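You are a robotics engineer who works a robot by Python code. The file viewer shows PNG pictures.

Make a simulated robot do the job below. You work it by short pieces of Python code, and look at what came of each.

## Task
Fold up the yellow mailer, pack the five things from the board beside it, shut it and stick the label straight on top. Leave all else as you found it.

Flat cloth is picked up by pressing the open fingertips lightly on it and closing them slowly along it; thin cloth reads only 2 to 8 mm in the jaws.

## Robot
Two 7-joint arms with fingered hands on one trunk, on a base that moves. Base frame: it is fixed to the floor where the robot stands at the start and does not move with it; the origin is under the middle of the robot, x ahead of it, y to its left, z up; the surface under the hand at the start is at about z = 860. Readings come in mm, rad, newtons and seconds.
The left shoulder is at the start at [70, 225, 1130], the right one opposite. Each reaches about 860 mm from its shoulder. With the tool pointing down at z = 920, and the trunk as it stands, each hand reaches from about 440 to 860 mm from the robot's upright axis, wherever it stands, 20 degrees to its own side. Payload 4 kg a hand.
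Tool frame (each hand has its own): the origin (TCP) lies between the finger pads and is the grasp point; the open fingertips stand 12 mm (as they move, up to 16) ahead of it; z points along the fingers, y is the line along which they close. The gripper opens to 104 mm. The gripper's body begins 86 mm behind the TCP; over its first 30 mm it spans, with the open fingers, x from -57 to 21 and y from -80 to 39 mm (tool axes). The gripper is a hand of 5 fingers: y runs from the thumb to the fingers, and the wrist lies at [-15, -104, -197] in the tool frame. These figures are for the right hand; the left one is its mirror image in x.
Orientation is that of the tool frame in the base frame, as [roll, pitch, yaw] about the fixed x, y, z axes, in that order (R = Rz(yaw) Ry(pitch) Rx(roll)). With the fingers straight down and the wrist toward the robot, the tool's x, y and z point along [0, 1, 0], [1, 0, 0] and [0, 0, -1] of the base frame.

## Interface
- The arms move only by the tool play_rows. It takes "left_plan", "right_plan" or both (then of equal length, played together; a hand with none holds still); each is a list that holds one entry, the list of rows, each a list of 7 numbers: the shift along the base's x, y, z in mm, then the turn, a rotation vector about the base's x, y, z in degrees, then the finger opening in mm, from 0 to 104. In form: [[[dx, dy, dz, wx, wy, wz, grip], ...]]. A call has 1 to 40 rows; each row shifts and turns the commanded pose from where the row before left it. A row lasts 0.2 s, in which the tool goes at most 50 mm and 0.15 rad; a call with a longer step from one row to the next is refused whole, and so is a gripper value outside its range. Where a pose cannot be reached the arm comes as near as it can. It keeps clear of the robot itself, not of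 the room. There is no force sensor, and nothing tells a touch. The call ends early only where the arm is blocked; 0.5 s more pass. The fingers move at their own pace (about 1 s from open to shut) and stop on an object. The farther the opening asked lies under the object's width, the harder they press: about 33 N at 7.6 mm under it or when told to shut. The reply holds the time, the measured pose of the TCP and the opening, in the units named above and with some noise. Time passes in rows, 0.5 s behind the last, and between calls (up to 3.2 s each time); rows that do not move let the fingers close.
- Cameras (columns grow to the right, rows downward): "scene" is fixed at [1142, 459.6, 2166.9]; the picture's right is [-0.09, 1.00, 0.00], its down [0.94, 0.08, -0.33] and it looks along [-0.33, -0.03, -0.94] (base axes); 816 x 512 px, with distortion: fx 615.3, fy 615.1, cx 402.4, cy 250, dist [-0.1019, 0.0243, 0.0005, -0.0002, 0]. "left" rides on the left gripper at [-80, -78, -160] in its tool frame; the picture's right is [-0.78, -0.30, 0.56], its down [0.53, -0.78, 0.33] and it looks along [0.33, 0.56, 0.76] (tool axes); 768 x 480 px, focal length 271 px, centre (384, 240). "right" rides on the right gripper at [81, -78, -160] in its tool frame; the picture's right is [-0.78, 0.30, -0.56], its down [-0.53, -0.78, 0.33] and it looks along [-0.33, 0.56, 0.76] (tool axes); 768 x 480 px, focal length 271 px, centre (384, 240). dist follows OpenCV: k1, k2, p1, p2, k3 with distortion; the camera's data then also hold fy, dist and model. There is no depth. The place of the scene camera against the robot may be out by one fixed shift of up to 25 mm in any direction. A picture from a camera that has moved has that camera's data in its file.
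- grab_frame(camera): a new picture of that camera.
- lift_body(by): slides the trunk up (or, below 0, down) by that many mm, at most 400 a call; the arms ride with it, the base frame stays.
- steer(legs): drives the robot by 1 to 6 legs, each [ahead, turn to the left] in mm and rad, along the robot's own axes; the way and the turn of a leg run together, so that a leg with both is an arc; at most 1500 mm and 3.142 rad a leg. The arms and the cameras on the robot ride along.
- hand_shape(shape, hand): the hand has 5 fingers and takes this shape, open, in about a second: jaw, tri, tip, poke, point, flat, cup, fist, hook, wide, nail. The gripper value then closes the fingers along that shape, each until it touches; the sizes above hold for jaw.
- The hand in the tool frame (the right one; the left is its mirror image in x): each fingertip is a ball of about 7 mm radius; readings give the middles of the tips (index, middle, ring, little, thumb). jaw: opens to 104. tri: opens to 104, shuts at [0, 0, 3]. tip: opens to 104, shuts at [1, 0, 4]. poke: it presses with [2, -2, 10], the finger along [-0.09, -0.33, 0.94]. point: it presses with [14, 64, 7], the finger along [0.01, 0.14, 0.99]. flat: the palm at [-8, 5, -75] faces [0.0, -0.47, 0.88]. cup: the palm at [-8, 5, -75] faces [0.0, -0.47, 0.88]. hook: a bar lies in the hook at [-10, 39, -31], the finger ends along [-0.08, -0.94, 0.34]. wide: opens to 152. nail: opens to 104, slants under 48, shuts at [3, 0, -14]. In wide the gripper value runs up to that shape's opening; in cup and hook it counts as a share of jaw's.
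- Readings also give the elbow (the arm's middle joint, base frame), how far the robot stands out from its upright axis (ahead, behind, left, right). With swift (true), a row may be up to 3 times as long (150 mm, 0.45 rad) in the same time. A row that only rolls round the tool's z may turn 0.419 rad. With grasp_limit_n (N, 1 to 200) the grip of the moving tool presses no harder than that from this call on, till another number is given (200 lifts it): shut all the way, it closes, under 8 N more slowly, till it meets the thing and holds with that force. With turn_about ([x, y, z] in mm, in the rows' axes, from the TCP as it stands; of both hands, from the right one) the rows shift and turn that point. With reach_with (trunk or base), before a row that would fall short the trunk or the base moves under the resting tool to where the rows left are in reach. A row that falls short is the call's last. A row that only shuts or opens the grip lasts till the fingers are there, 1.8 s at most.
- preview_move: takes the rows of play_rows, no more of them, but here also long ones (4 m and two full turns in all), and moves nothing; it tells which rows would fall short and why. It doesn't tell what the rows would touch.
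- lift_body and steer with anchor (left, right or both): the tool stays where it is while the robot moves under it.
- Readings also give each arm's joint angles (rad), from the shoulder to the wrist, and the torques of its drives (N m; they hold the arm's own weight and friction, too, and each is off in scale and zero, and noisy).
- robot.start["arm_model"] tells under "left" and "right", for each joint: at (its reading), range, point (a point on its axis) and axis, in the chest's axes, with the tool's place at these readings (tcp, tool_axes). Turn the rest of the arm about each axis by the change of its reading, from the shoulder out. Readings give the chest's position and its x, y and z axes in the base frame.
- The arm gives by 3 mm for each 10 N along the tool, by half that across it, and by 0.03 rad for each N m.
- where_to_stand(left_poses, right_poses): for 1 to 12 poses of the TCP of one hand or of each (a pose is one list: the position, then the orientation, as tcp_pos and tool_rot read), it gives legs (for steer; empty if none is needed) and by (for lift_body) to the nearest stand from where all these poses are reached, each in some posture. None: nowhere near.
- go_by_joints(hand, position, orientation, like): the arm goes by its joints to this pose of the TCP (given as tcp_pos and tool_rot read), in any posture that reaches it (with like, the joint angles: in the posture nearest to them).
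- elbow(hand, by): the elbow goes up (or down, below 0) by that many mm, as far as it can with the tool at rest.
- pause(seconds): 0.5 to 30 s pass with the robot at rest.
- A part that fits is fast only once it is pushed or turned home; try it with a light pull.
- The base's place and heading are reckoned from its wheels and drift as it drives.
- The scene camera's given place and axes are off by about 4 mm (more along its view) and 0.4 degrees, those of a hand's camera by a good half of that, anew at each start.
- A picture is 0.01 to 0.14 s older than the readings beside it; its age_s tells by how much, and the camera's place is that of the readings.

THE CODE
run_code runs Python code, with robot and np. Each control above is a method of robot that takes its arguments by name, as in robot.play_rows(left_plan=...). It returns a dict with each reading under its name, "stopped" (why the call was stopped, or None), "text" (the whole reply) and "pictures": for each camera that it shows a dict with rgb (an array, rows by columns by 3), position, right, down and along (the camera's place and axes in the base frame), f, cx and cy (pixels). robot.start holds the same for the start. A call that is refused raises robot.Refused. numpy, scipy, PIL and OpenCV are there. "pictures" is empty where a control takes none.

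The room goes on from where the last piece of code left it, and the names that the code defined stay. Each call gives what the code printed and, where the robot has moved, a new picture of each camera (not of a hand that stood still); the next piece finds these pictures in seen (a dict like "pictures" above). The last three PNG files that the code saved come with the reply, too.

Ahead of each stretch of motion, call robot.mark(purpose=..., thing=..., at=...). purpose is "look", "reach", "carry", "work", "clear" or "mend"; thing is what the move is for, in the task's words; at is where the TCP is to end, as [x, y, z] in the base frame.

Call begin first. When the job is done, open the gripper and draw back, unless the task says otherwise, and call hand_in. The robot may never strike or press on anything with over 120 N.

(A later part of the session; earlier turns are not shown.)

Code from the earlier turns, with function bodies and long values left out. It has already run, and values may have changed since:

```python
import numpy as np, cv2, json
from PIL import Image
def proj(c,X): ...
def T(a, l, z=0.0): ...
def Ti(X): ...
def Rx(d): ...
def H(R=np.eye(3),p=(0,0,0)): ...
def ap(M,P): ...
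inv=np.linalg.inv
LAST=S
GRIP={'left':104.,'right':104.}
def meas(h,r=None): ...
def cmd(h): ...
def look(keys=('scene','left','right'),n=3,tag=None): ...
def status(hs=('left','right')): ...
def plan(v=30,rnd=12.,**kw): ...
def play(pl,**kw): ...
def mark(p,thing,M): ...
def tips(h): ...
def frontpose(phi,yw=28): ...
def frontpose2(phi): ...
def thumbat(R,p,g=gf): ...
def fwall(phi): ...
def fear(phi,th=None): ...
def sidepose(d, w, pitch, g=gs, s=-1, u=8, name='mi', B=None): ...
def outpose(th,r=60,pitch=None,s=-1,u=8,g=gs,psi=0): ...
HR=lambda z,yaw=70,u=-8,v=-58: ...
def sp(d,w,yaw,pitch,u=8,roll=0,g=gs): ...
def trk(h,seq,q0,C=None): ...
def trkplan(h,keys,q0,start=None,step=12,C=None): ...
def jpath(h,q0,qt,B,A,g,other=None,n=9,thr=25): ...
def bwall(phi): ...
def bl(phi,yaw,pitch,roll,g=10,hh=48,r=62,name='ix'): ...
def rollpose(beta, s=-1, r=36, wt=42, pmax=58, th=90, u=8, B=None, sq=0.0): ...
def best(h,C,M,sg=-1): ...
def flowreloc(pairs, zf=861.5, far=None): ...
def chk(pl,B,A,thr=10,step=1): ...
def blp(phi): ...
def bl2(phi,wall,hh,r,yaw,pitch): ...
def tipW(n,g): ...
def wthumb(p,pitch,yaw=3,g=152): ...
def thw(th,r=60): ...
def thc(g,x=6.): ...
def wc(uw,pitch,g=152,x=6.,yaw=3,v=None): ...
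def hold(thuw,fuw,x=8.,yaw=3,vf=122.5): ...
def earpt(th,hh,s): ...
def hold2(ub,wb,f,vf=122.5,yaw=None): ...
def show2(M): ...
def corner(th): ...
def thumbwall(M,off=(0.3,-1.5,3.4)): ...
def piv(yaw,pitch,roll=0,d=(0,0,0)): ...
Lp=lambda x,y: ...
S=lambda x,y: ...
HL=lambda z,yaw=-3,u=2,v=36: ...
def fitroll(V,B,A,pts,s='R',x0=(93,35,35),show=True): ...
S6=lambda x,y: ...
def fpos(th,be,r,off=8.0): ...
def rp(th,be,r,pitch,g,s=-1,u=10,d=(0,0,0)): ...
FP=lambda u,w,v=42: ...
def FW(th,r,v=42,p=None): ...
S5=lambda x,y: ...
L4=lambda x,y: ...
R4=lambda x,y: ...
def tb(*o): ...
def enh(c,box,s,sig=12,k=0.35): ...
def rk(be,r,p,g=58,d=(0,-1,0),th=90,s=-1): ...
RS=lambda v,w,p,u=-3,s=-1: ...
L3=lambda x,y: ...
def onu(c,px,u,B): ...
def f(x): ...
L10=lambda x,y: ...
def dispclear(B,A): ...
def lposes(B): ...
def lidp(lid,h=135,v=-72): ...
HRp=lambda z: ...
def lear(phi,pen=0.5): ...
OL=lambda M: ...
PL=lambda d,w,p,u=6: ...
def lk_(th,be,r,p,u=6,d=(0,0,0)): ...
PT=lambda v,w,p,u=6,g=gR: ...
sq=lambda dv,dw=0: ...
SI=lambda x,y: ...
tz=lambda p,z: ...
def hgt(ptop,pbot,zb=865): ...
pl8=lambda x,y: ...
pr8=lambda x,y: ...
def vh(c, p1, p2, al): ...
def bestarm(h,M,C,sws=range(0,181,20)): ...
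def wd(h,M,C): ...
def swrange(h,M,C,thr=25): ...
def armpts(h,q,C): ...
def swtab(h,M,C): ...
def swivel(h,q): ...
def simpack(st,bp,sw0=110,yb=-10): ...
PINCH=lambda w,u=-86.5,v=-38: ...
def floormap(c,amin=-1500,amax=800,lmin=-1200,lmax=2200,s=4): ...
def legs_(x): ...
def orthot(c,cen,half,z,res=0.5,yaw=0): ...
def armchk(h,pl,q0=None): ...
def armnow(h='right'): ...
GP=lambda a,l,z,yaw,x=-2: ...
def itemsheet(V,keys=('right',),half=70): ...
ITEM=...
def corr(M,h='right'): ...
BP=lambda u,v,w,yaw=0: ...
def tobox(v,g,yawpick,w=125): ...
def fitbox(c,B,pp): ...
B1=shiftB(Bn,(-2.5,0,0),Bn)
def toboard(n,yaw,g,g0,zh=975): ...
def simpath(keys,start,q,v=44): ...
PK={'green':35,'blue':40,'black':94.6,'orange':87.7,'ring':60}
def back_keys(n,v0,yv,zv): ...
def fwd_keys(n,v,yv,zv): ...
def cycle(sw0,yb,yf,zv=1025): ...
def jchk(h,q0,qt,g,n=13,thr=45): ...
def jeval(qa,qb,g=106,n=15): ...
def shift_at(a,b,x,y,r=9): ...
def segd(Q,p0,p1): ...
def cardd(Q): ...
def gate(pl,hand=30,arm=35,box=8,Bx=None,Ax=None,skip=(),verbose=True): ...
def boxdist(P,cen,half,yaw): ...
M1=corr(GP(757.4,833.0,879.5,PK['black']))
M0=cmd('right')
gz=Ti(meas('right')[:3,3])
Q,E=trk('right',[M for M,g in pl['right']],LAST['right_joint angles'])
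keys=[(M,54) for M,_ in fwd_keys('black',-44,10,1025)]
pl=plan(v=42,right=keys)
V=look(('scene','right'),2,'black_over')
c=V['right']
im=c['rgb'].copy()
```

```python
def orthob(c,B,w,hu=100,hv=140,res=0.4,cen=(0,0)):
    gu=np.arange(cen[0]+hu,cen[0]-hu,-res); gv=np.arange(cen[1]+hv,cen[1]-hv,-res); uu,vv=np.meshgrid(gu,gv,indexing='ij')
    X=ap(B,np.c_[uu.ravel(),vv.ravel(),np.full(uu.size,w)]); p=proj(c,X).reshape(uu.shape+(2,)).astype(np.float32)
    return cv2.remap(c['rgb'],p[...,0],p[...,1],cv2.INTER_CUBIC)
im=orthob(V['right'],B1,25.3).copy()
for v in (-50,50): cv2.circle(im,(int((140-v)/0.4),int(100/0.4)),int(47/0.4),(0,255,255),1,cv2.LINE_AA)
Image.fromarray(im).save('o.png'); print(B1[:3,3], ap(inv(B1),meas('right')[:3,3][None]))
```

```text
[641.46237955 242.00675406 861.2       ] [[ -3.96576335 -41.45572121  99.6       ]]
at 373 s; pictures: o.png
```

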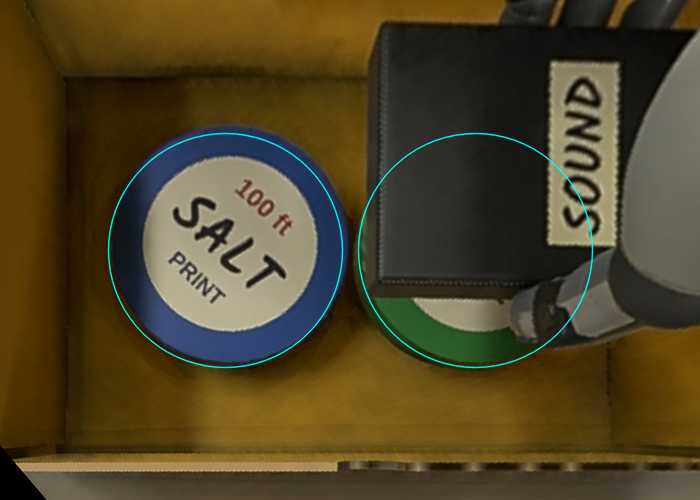

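```python
M1=corr(BP(1,-43,39.5))
pl=plan(v=20,right=[(corr(BP(1,-43,70)),54),(M1,54)])
if gate(pl,box=4):
    mark('carry','black cassette into the mailer',M1); play(pl); status(); print(ap(inv(B1),meas('right')[:3,3][None]))
V=look(('right',),2,'black_down2')
Image.fromarray(V['right']['rgb']).resize((1536,960),Image.LANCZOS).save('a.png')
```

```text
right arm-card 216 hand-card 235 disp 134 box (22, 'inR:liM') ikerr 0.0 sw 100 q [ 1.92  2.39 -2.12  0.93  1.97 -0.61 -0.67]
t 374.3 stopped None
left T [ 277.1 1035.  1197.1] err [ 1.2 -0.4 -0.2] rot err [0. 0. 0.] grip 44.3 q [ 1.56  1.37 -1.31  2.3   1.52 -0.96  0.28] elbow [-166. 1064. 1315.]
right T [677.9 -34.5 900.6] err [-2.5  2.  -0.5] rot err [ 0.1 -0.1 -0.2] grip 59.1 q [ 1.92  2.39 -2.14  0.92  1.98 -0.6  -0.68] elbow [ 344.  145. 1220.]
[[  0.82295975 -43.20732934  39.4       ]]
at 374 s; pictures: scene, right, a.png
```

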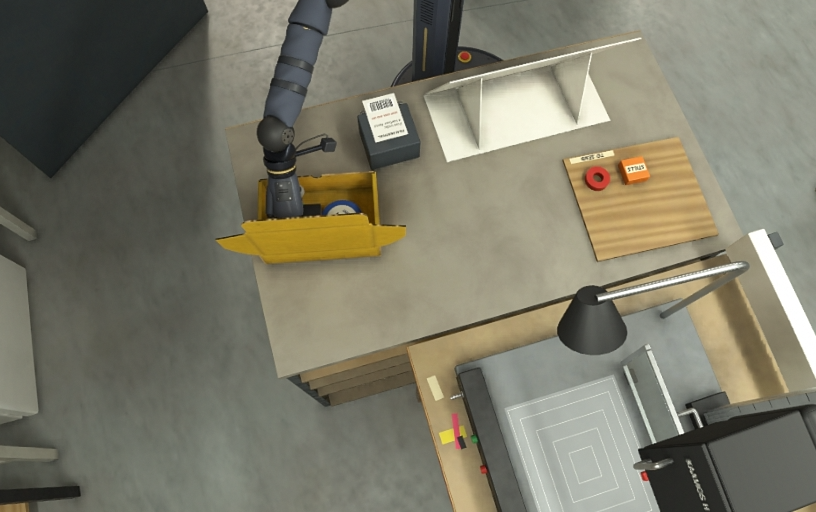

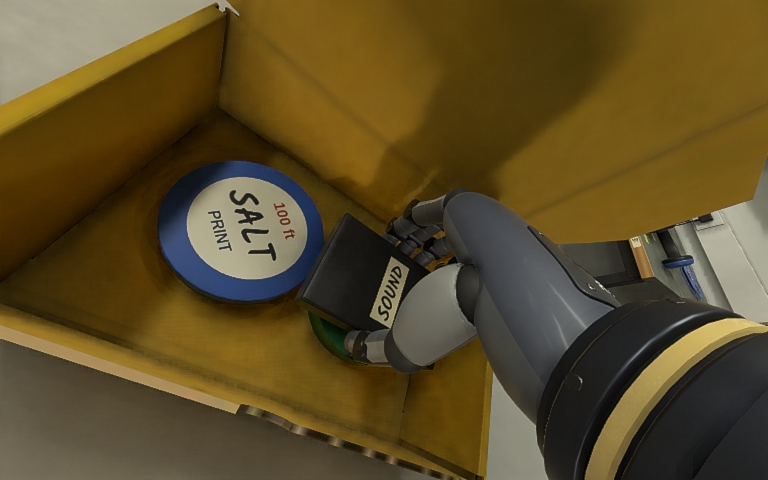

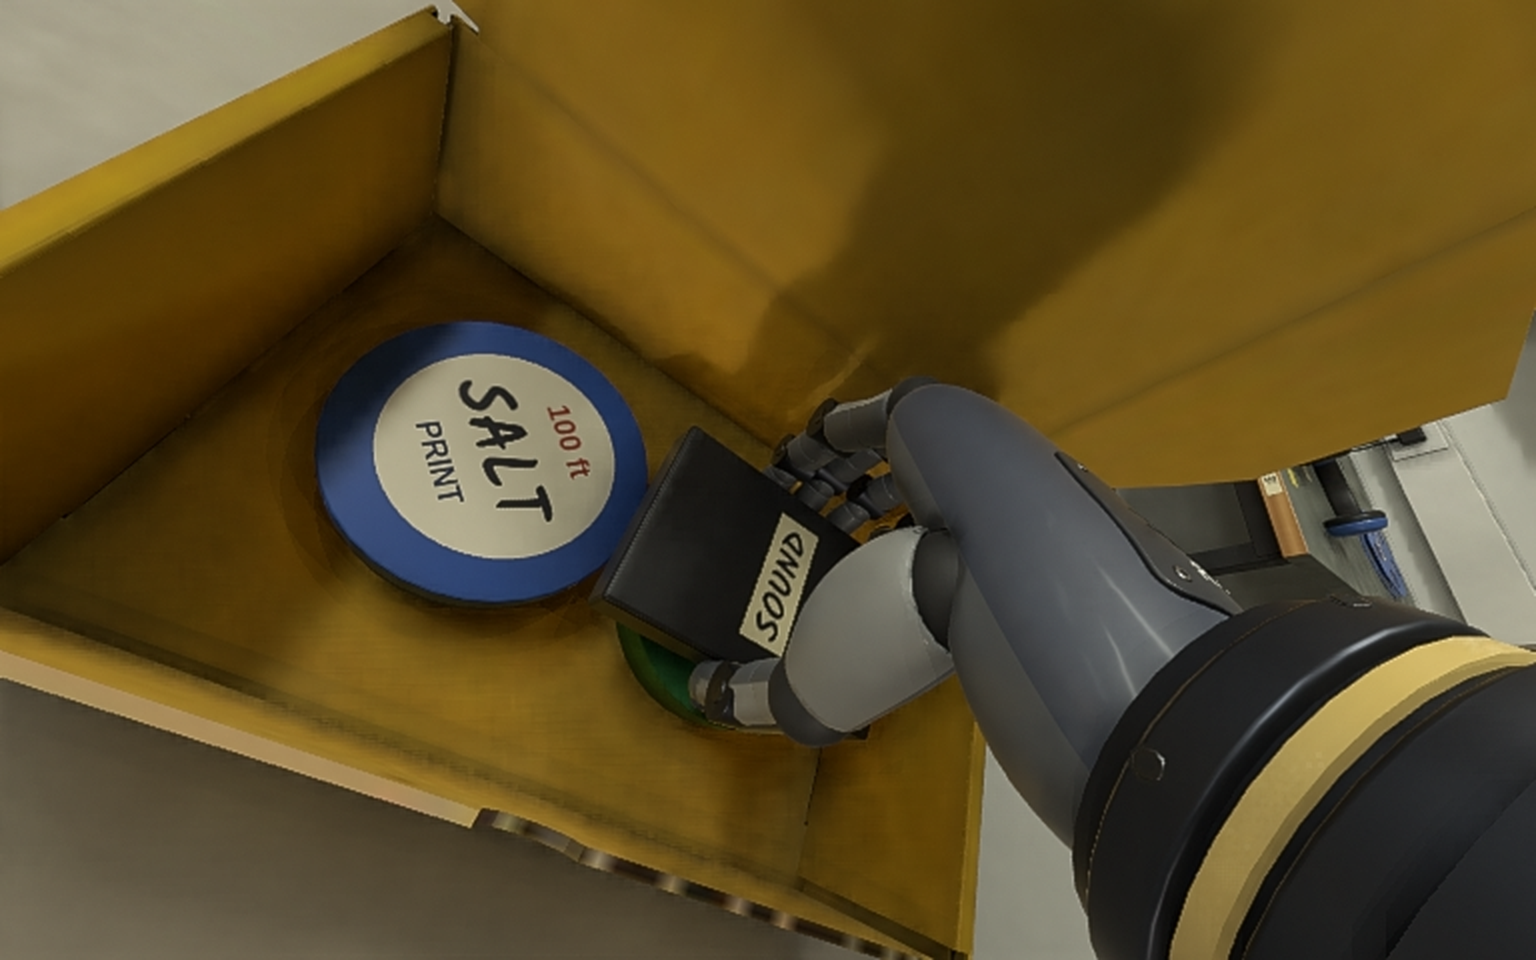

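```python
M0=cmd('right')
keys=[(H(p=(0,0,35))@M0,82),(BP(-3,-40,108),82)]+[(M,g) for (M,_),g in zip(back_keys('orange',-30,10,1025),(80,78,76,76,76))]
keys[-1]=(GP(753,739.3,950,PK['orange']),76)
GRIP['right']=82
pl=plan(v=45,right=keys); print(len(pl['right']))
if gate(pl):
    mark('clear','black cassette',BP(-3,-40,108))
    play({'right':[(M0,82)]})
    V=look(('right',),1,'black_rel'); Image.fromarray(V['right']['rgb']).save('a.png')
    mark('reach','orange box',keys[-1][0]); play(pl); status(); print(swivel('right',LAST['right_joint angles']))
    V=look(('scene','right'),3,'over_orange'); itemsheet(V)
else: GRIP['right']=54
```

```text
29
right arm-card 68 hand-card 52 disp 84 box (25, 'inR:liM') ikerr 0.0 sw 102 q [ 1.29  1.12 -1.69  1.5   1.81 -0.6  -0.55]
t 382.1 stopped None
left T [ 276.8 1035.  1197.3] err [ 0.9 -0.5  0. ] rot err [0. 0. 0.] grip 44.3 q [ 1.56  1.37 -1.31  2.3   1.53 -0.96  0.28] elbow [-165. 1063. 1312.]
right T [749.6 741.9 951.1] err [-2.2  1.9  1.1] rot err [-0.3  0.2 -0.1] grip 76.1 q [ 1.19  1.12 -1.54  1.5   1.75 -0.66 -0.52] elbow [ 641.  369. 1248.]
97.41043834032652
at 382 s; pictures: scene, right, a.png, o.png
```

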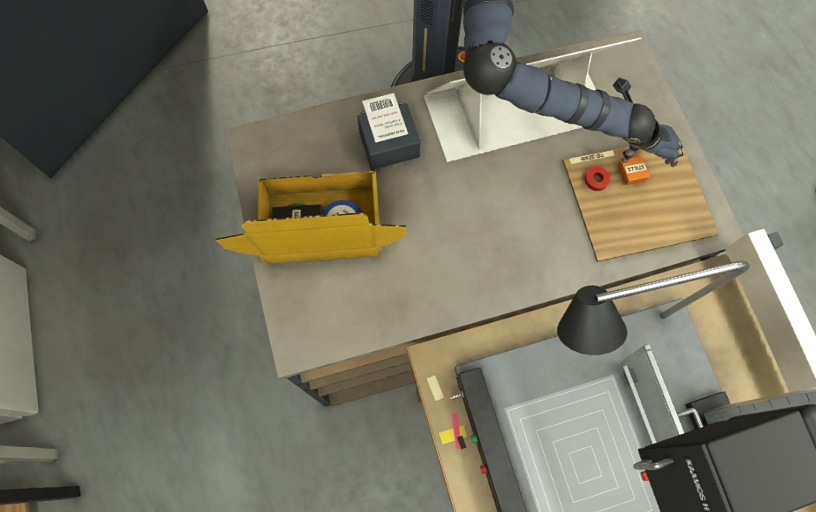

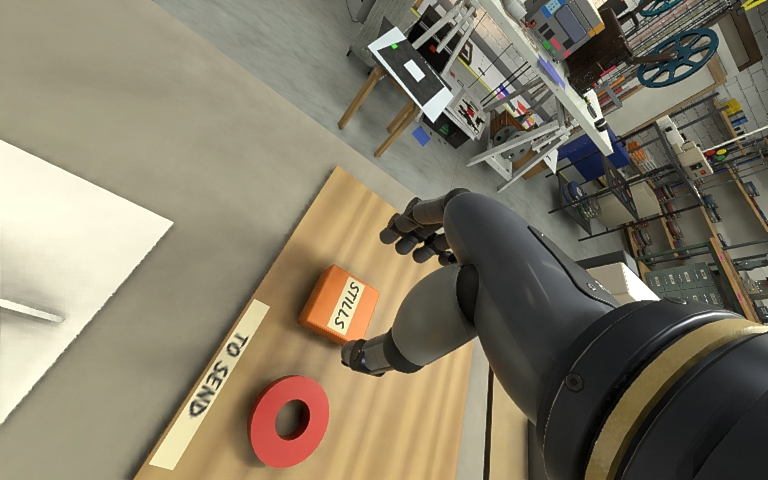

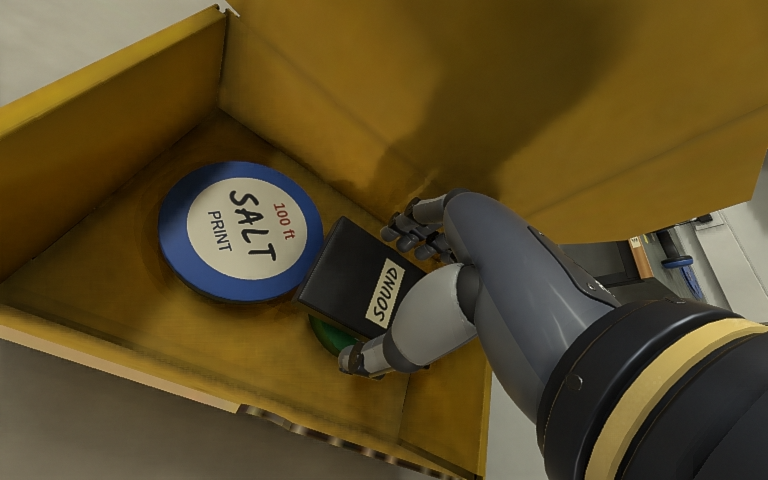

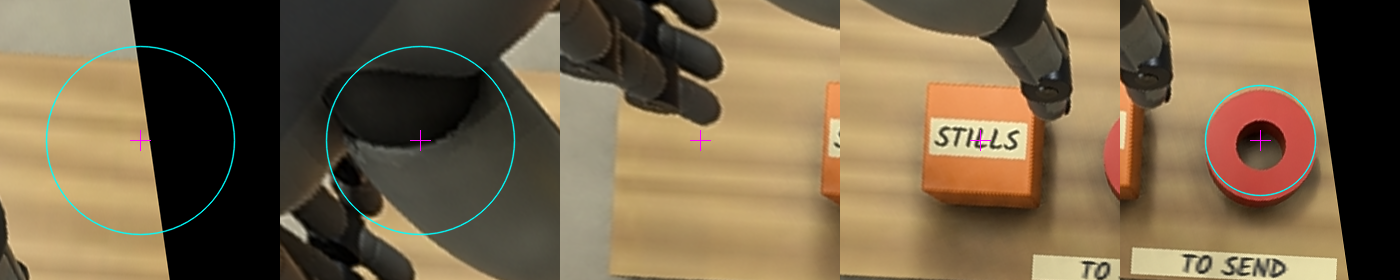

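```python
ITEM['orange']=(754,740.3,55,26); ITEM['ring']=(748.3,650.3,55,18)
M1=corr(GP(755,740.3,882,PK['orange']))
pl=plan(v=20,right=[(corr(GP(755,740.3,920,PK['orange'])),76),(M1,76)])
if gate(pl):
    mark('reach','orange box',M1); play(pl); status(); print([Ti(x).round(1) for x in tips('right')])
    tp=[Ti(x) for x in tips('right')]
    if abs((tp[0][1]+tp[4][1])/2-740.3)<4 and abs(tp[4][0]-754)<8:
        play({'right':[(M1,42),(M1,42)]}); status(); gz=Ti(meas('right')[:3,3]); print(gz,[Ti(x).round(1) for x in tips('right')])
V=look(('right',),2,'orange_grip')
Image.fromarray(V['right']['rgb'][120:480,180:600]).resize((1260,1080),Image.LANCZOS).save('a.png')
```

```text
right arm-card 60 hand-card 62 disp 389 box (424, 'dustL:wrist') ikerr 0.0 sw 100 q [ 1.05  1.03 -1.54  1.35  1.83 -0.55 -0.69]
t 383.7 stopped None
left T [ 277.  1035.2 1197.1] err [ 1.1 -0.2 -0.2] rot err [0. 0. 0.] grip 44.3 q [ 1.56  1.37 -1.31  2.3   1.53 -0.96  0.28] elbow [-165. 1063. 1312.]
right T [755.1 739.9 880.9] err [-0.   2.1  0. ] rot err [-0.3  0.2 -0.1] grip 76.1 q [ 1.04  1.03 -1.51  1.35  1.82 -0.56 -0.68] elbow [ 633.  390. 1219.]
[array([750.9, 785.4, 876.8]), array([768.4, 784.6, 877.1]), array([784.2, 784.3, 880. ]), array([799.4, 785.3, 894.7]), array([753.4, 694.8, 877.8])]
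t 385.2 stopped None
left T [ 277.  1035.2 1197.1] err [ 1.1 -0.2 -0.2] rot err [0. 0. 0.] grip 44.3 q [ 1.56  1.37 -1.31  2.3   1.53 -0.96  0.28] elbow [-165. 1063. 1312.]
right T [755.1 739.7 881.1] err [0.1 1.9 0.2] rot err [-0.3  0.1 -0.1] grip 43.5 q [ 1.04  1.03 -1.51  1.35  1.82 -0.56 -0.68] elbow [ 633.  390. 1219.]
[755.09591743 739.6818034  881.1       ] [array([750.8, 772.2, 877.7]), array([767.3, 773.1, 877.2]), array([783.4, 770.1, 880.7]), array([798.6, 766.8, 892.4]), array([753.4, 709.9, 878.5])]
at 385 s; pictures: scene, right, a.png
```

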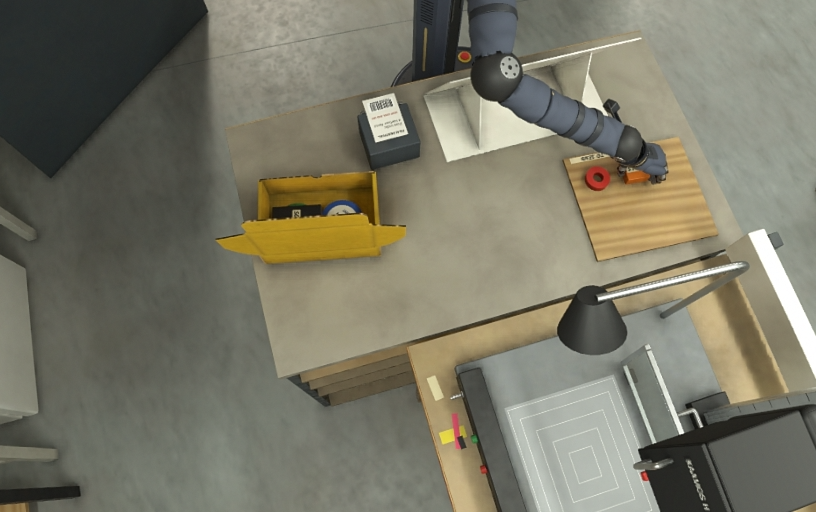

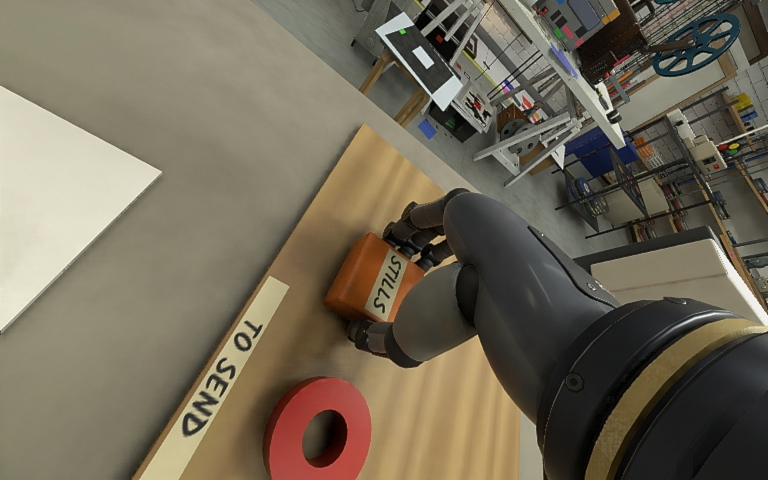

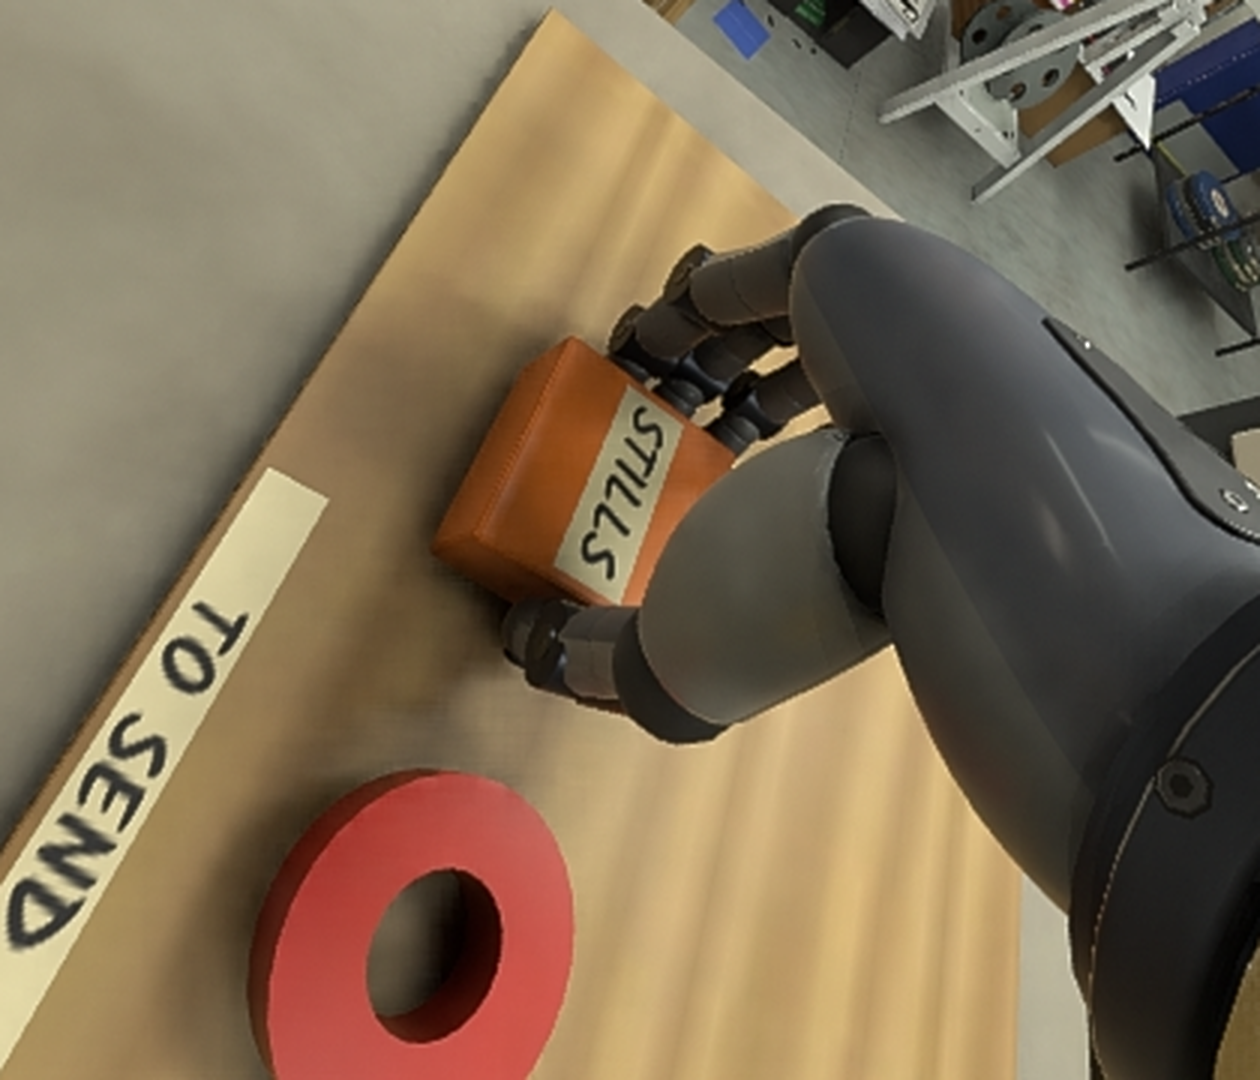

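```python
keys=[(M,38) for M,_ in fwd_keys('orange',53,10,1025)]
keys[0]=(H(p=(0,0,45))@cmd('right'),38)
keys[-1]=(BP(0,53,100),38)
pl=plan(v=42,right=keys)
if gate(pl):
    mark('carry','orange box into the mailer',BP(2,52,39.5)); play(pl); status(); print(swivel('right',LAST['right_joint angles']))
V=look(('scene','right'),2,'orange_over')
c=V['right']; im=c['rgb'].copy()
Image.fromarray(im).resize((1536,960),Image.LANCZOS).save('a.png')
```

```text
right arm-card 65 hand-card 50 disp 103 box (54, 'brL:ixT') ikerr 0.0 sw 121 q [ 1.44  2.38 -2.09  1.47  1.74 -0.33  0.02]
t 390.8 stopped None
left T [ 277.4 1035.4 1196.9] err [ 1.4  0.1 -0.4] rot err [0. 0. 0.] grip 44.3 q [ 1.56  1.37 -1.31  2.3   1.52 -0.96  0.28] elbow [-164. 1062. 1315.]
right T [696.   61.9 961.6] err [-0.5  1.8  0.4] rot err [-0.   0.1  0.1] grip 43.4 q [ 0.74  2.11 -2.14  1.48  1.3   0.27  0.99] elbow [ 457.  180. 1417.]
165.84411876042722
at 391 s; pictures: scene, right, a.png
```

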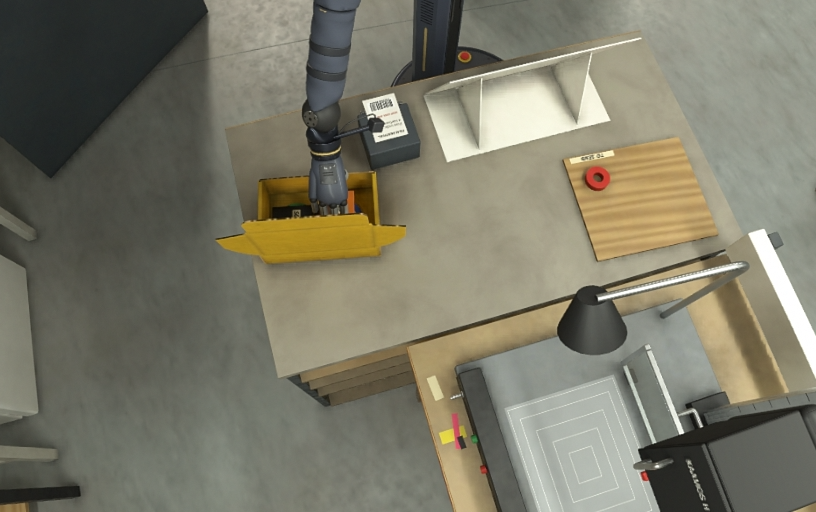

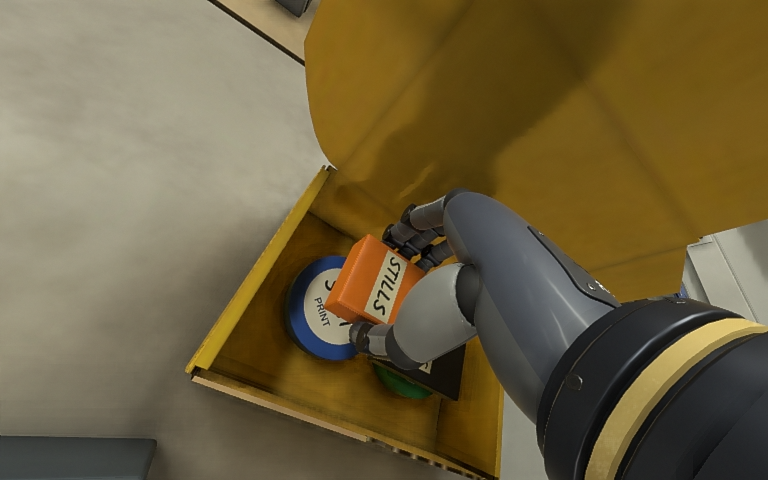

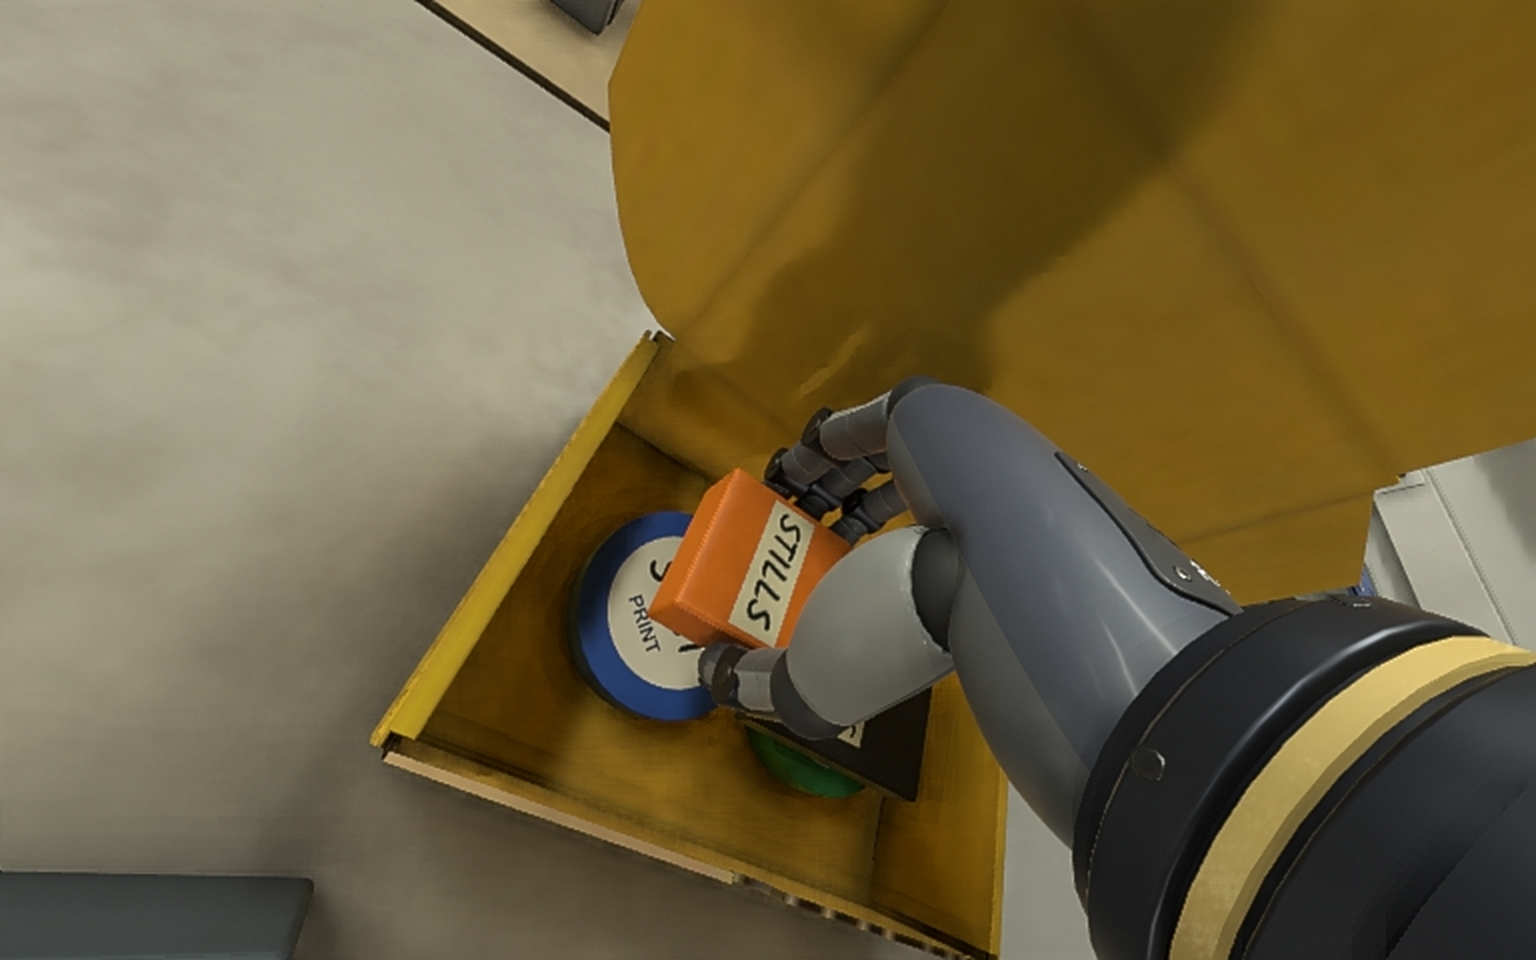

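```python
M1=corr(BP(2,52,39.2))
pl=plan(v=20,right=[(corr(BP(2,52,70)),38),(M1,38)])
if gate(pl,box=4):
    mark('carry','orange box into the mailer',M1); play(pl); status(); print(ap(inv(B1),meas('right')[:3,3][None]))
V=look(('right',),2,'orange_down2')
Image.fromarray(V['right']['rgb']).resize((1536,960),Image.LANCZOS).save('a.png')
print(swivel('right',LAST['right_joint angles']))
print([j['range'] for j in robot.start['arm_model']['right']['joints']] if 'joints' in robot.start['arm_model']['right'] else robot.start['arm_model']['right'].keys())
```

```text
right arm-card 187 hand-card 148 disp 95 box (38, 'front:thP') ikerr 0.0 sw 167 q [ 0.99  1.99 -2.39  1.35  1.44  0.3   0.84]
t 392.5 stopped None
left T [ 276.9 1035.1 1197.1] err [ 1.  -0.3 -0.2] rot err [0. 0. 0.] grip 44.3 q [ 1.56  1.37 -1.31  2.3   1.52 -0.96  0.28] elbow [-164. 1062. 1315.]
right T [695.5  58.8 899.6] err [-2.5  1.3 -0.4] rot err [-0.  0. -0.] grip 43.4 q [ 1.01  1.99 -2.4   1.35  1.45  0.29  0.82] elbow [ 465.  168. 1362.]
[[-0.09170899 51.74536088 38.4       ]]
166.087174937809
dict_keys(['at', 'range', 'point', 'axis', 'slides', 'tcp', 'tool_axes'])
at 393 s; pictures: scene, right, a.png
```

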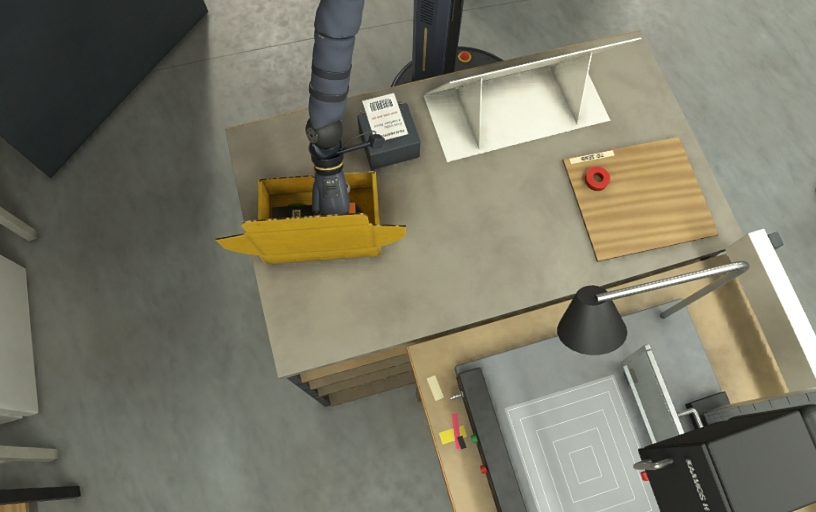

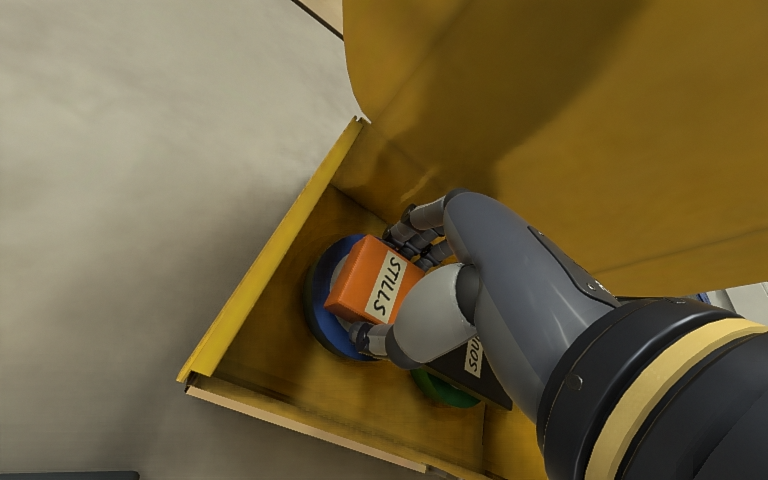

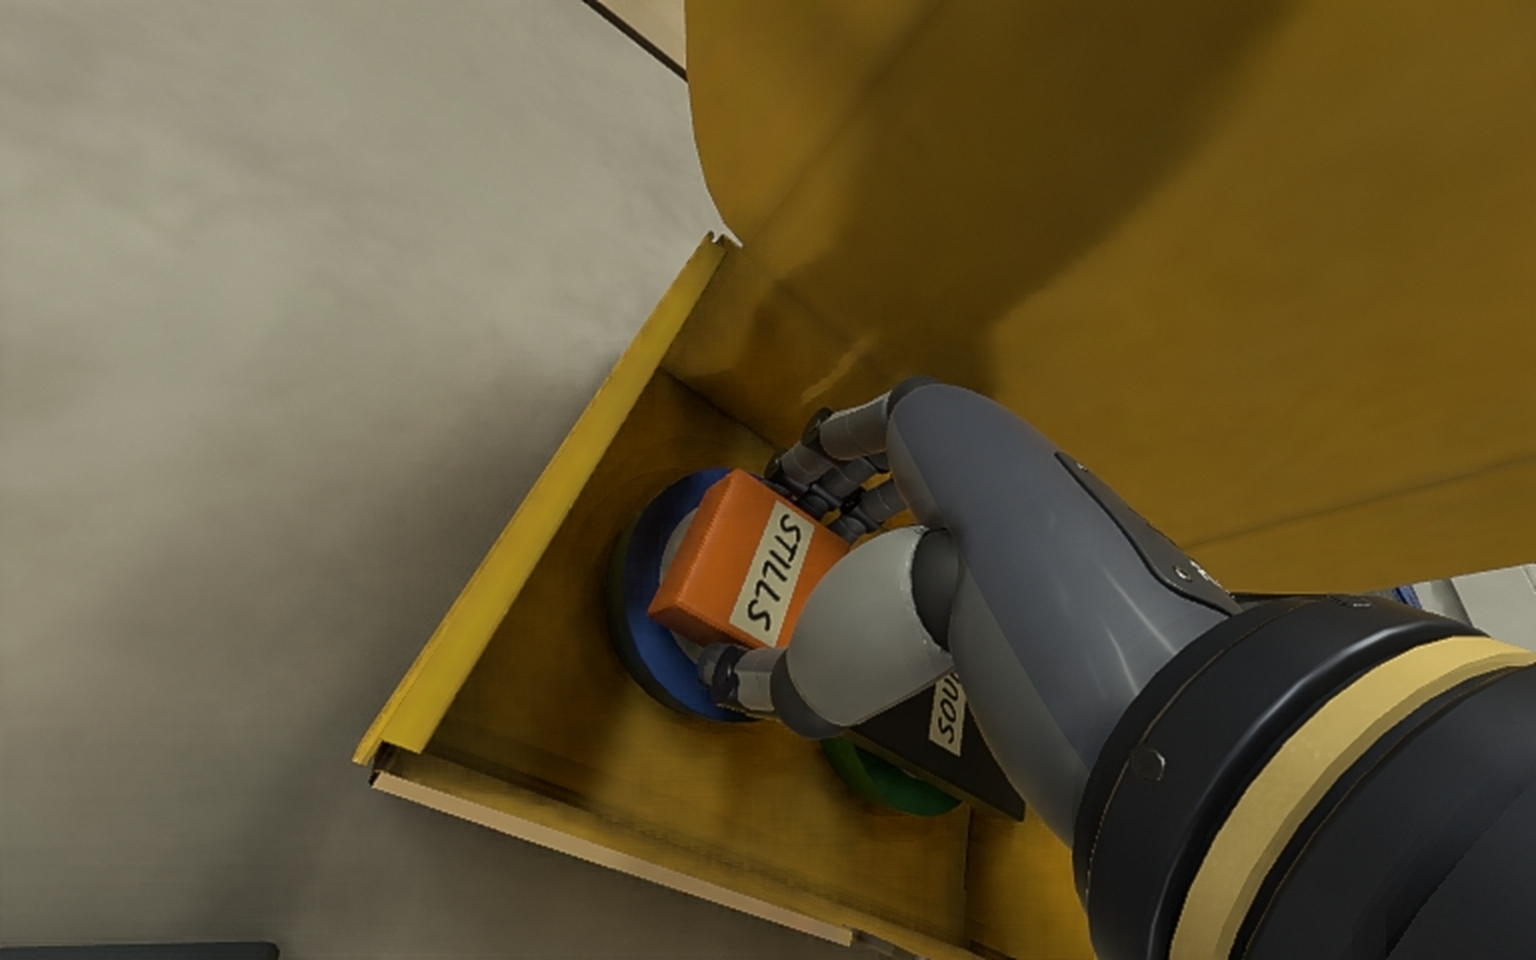

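```python
print(np.array(robot.start['arm_model']['right']['range']).round(2))
M0=cmd('right'); GRIP['right']=70; a,l=ITEM['ring'][:2]
def rk(yv,zv,y,av=745,pt=0):
    return [(H(p=(0,0,35))@M0,70),(BP(-3,54,108),70),(BP(-20,112,140),72),(BP(-22,200,150,yv*0.3),74),(GP(av,400,zv,yv)@H(Rx(pt)),76),(GP(a-5,l-70,1005,y-8),76),(GP(a,l,945,y),76)]
for yv,zv,y,av in [(10,1025,60,745),(10,1025,35,745),(0,1025,20,760),(25,1000,50,790),(0,980,10,800),(-10,980,0,800)]:
    pl=plan(v=45,right=rk(yv,zv,y,av)); print(yv,zv,y,av,len(pl['right'])); ok=gate(pl)
    Q,E=trk('right',[M for M,g in pl['right']],LAST['right_joint angles']); print('   ',[round(swivel('right',q)) for q in Q[::2]],Q.min(0).round(2),Q.max(0).round(2))
GRIP['right']=38
```

```text
[[-1.15  2.97]
 [-0.4   2.57]
 [-2.57  2.57]
 [ 0.03  2.51]
 [-2.86  2.86]
 [-2.01  2.01]
 [-3.    3.  ]]
10 1025 60 745 21
right arm-card 68 hand-card 37 disp 82 box (36, 'front:thM') ikerr 0.0 sw 104 q [ 1.13  1.39 -1.6   1.82  1.1  -0.53  0.42]
    [166, 163, 137, 125, 119, 115, 111, 109, 105, 104, 104] [ 0.74  1.39 -2.31  1.38  0.84 -0.72  0.42] [ 1.21  2.38 -1.56  2.14  1.39  0.28  1.12]
10 1025 35 745 18
right arm-card 60 hand-card 35 disp 83 box (36, 'front:thM') ikerr 0.0 sw 103 q [ 1.18  1.35 -1.66  1.92  0.65 -0.8   1.21]
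    [166, 159, 131, 122, 116, 111, 107, 103, 103] [ 0.77  1.35 -2.3   1.39  0.65 -0.89  0.89] [ 1.24  2.38 -1.62  2.16  1.39  0.28  1.21]
0 1025 20 760 18
right arm-card 48 hand-card 44 disp 83 box (36, 'front:thM') ikerr 0.0 sw 102 q [ 1.22  1.29 -1.71  1.95  0.58 -1.02  1.51]
    [166, 158, 130, 119, 113, 108, 104, 101, 102] [ 0.77  1.29 -2.3   1.39  0.58 -1.11  0.89] [ 1.29  2.39 -1.66  2.16  1.39  0.28  1.51]
25 1000 50 790 19
right arm-card 70 hand-card 33 disp 82 box (36, 'front:thM') ikerr 0.0 sw 103 q [ 1.03  1.38 -1.5   1.87  0.86 -0.63  0.77]
    [166, 160, 135, 127, 124, 120, 114, 107, 104, 103] [ 0.76  1.38 -2.3   1.39  0.86 -0.69  0.7 ] [ 1.09  2.37 -1.46  2.05  1.39  0.28  0.96]
0 980 10 800 19
right arm-card 42 hand-card 41 disp 82 box (36, 'front:thM') ikerr 0.0 sw 103 q [ 1.3   1.24 -1.79  1.94  0.59 -1.15  1.7 ]
    [166, 159, 131, 120, 115, 112, 107, 103, 102, 103] [ 0.76  1.24 -2.3   1.39  0.59 -1.25  0.89] [ 1.38  2.39 -1.75  2.12  1.39  0.28  1.7 ]
-10 980 0 800 19
right arm-card 38 hand-card 37 disp 82 box (36, 'front:thM') ikerr 0.0 sw 103 q [ 1.32  1.18 -1.81  1.93  0.62 -1.27  1.85]
    [166, 159, 129, 118, 113, 110, 106, 102, 101, 103] [ 0.76  1.18 -2.3   1.39  0.62 -1.38  0.89] [ 1.41  2.39 -1.77  2.11  1.39  0.28  1.85]
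at 393 s; pictures: scene
```

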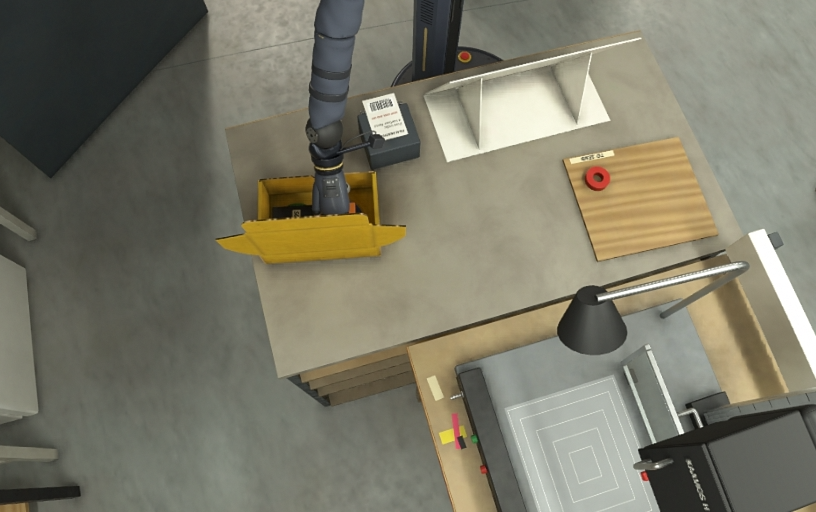

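```python
M0=cmd('right'); GRIP['right']=70; a,l=ITEM['ring'][:2]; PK['ring']=80
keys=[(H(p=(0,0,35))@M0,70),(BP(-3,54,108),70),(BP(-20,112,140),72),(BP(-22,200,150,3),74),(GP(755,400,1025,10),76),(GP(a+20,l-60,1000,68),76),(GP(a,l,945,80),76)]
pl=plan(v=45,right=keys); print(len(pl['right']))
if gate(pl):
    mark('clear','orange box',BP(-3,54,108))
    play({'right':[(M0,70)]})
    V=look(('right',),1,'orange_rel'); Image.fromarray(V['right']['rgb']).save('a.png')
    mark('reach','red ring',keys[-1][0]); play(pl); status(); print(swivel('right',LAST['right_joint angles']))
    V=look(('scene','right'),3,'over_ring'); itemsheet(V)
else: GRIP['right']=38
```

```text
24
right arm-card 71 hand-card 55 disp 83 box (35, 'front:thM') ikerr 0.0 sw 104 q [ 1.11  1.37 -1.55  1.69  1.71 -0.54 -0.45]
t 399.0 stopped None
left T [ 277.1 1035.4 1196.9] err [ 1.1  0.  -0.4] rot err [0. 0. 0.] grip 44.3 q [ 1.55  1.37 -1.31  2.3   1.52 -0.96  0.28] elbow [-167. 1059. 1316.]
right T [745.2 651.3 944.1] err [-1.3  0.3 -0.9] rot err [-0.1  0.2 -0.3] grip 77.7 q [ 1.12  1.36 -1.57  1.68  1.71 -0.53 -0.45] elbow [ 611.  296. 1272.]
104.32907291334854
at 399 s; pictures: scene, right, a.png, o.png
```

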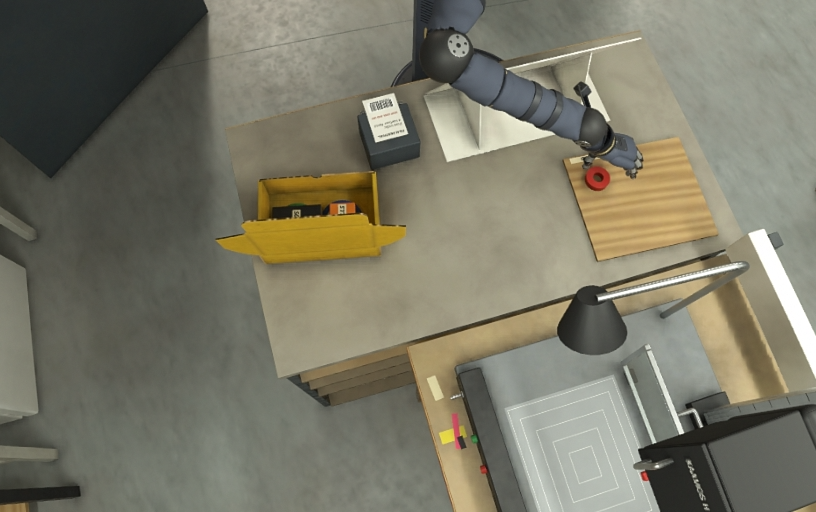

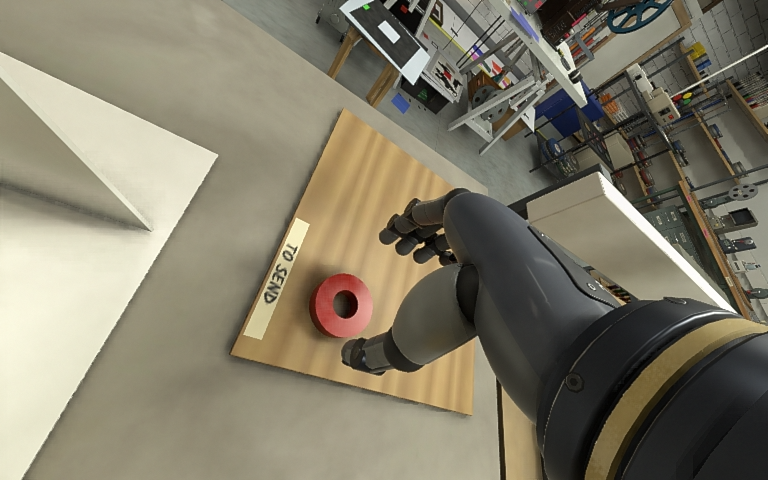

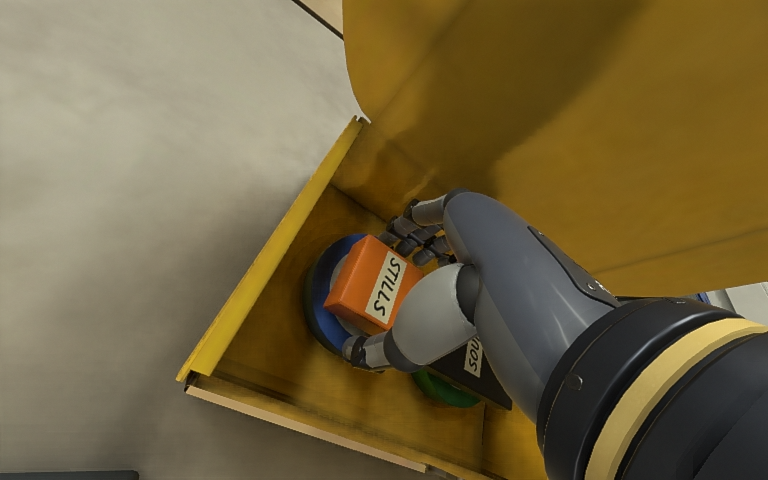

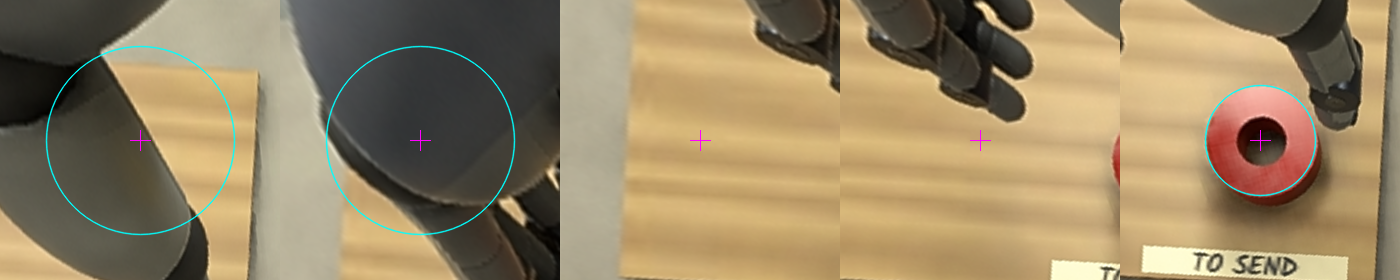

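```python
M1=corr(GP(748.2,650,879.5,80))
pl=plan(v=20,right=[(corr(GP(748.2,650,915,80)),74),(M1,74)])
if gate(pl):
    mark('reach','red ring',M1); play(pl); status(); print([Ti(x).round(1) for x in tips('right')])
    e=ap(inv(meas('right')),T(748.2,650,875)[None])[0]; print(e)
    if abs(e[0]+2)<4 and abs(e[1])<4:
        play({'right':[(M1,40),(M1,40)]}); status(); gz=Ti(meas('right')[:3,3]); print(gz,[Ti(x).round(1) for x in tips('right')])
V=look(('right',),2,'ring_grip')
Image.fromarray(V['right']['rgb'][120:480,180:600]).resize((1260,1080),Image.LANCZOS).save('a.png')
```

```text
right arm-card 69 hand-card 45 disp 308 box (340, 'dustL:wrist') ikerr 0.0 sw 109 q [ 1.    1.27 -1.59  1.55  1.8  -0.4  -0.59]
t 401.3 stopped None
left T [ 276.7 1035.2 1197.2] err [ 0.8 -0.3 -0.1] rot err [0. 0. 0.] grip 44.3 q [ 1.55  1.37 -1.31  2.3   1.52 -0.96  0.28] elbow [-167. 1059. 1316.]
right T [746.5 649.7 879.8] err [-0.8 -0.3 -0.6] rot err [ 0.2  0.2 -0.3] grip 75.7 q [ 0.98  1.27 -1.57  1.56  1.79 -0.4  -0.58] elbow [ 617.  317. 1244.]
[array([748.2, 694.6, 876. ]), array([765.3, 692.3, 876.3]), array([782.1, 689.7, 880.4]), array([797.5, 686.9, 893.9]), array([737.9, 605.8, 876.3])]
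[-1.63243837  0.58166552  4.79784625]
t 402.4 stopped None
left T [ 274.5 1034.7 1196.7] err [-1.1 -1.5 -0.6] rot err [0. 0. 0.] grip 44.3 q [ 1.55  1.37 -1.31  2.3   1.52 -0.96  0.28] elbow [-167. 1059. 1316.]
right T [744.6 649.2 879. ] err [-2.4 -1.4 -1.4] rot err [ 0.2  0.2 -0.2] grip 46.1 q [ 0.98  1.27 -1.57  1.56  1.79 -0.4  -0.58] elbow [ 617.  317. 1244.]
[744.62044703 649.20841218 879.        ] [array([744.3, 680.8, 874.2]), array([762.5, 678.8, 874.2]), array([776.7, 671. , 878.2]), array([791.2, 669.7, 890.3]), array([739.4, 620.4, 877.4])]
at 402 s; pictures: scene, right, a.png
```

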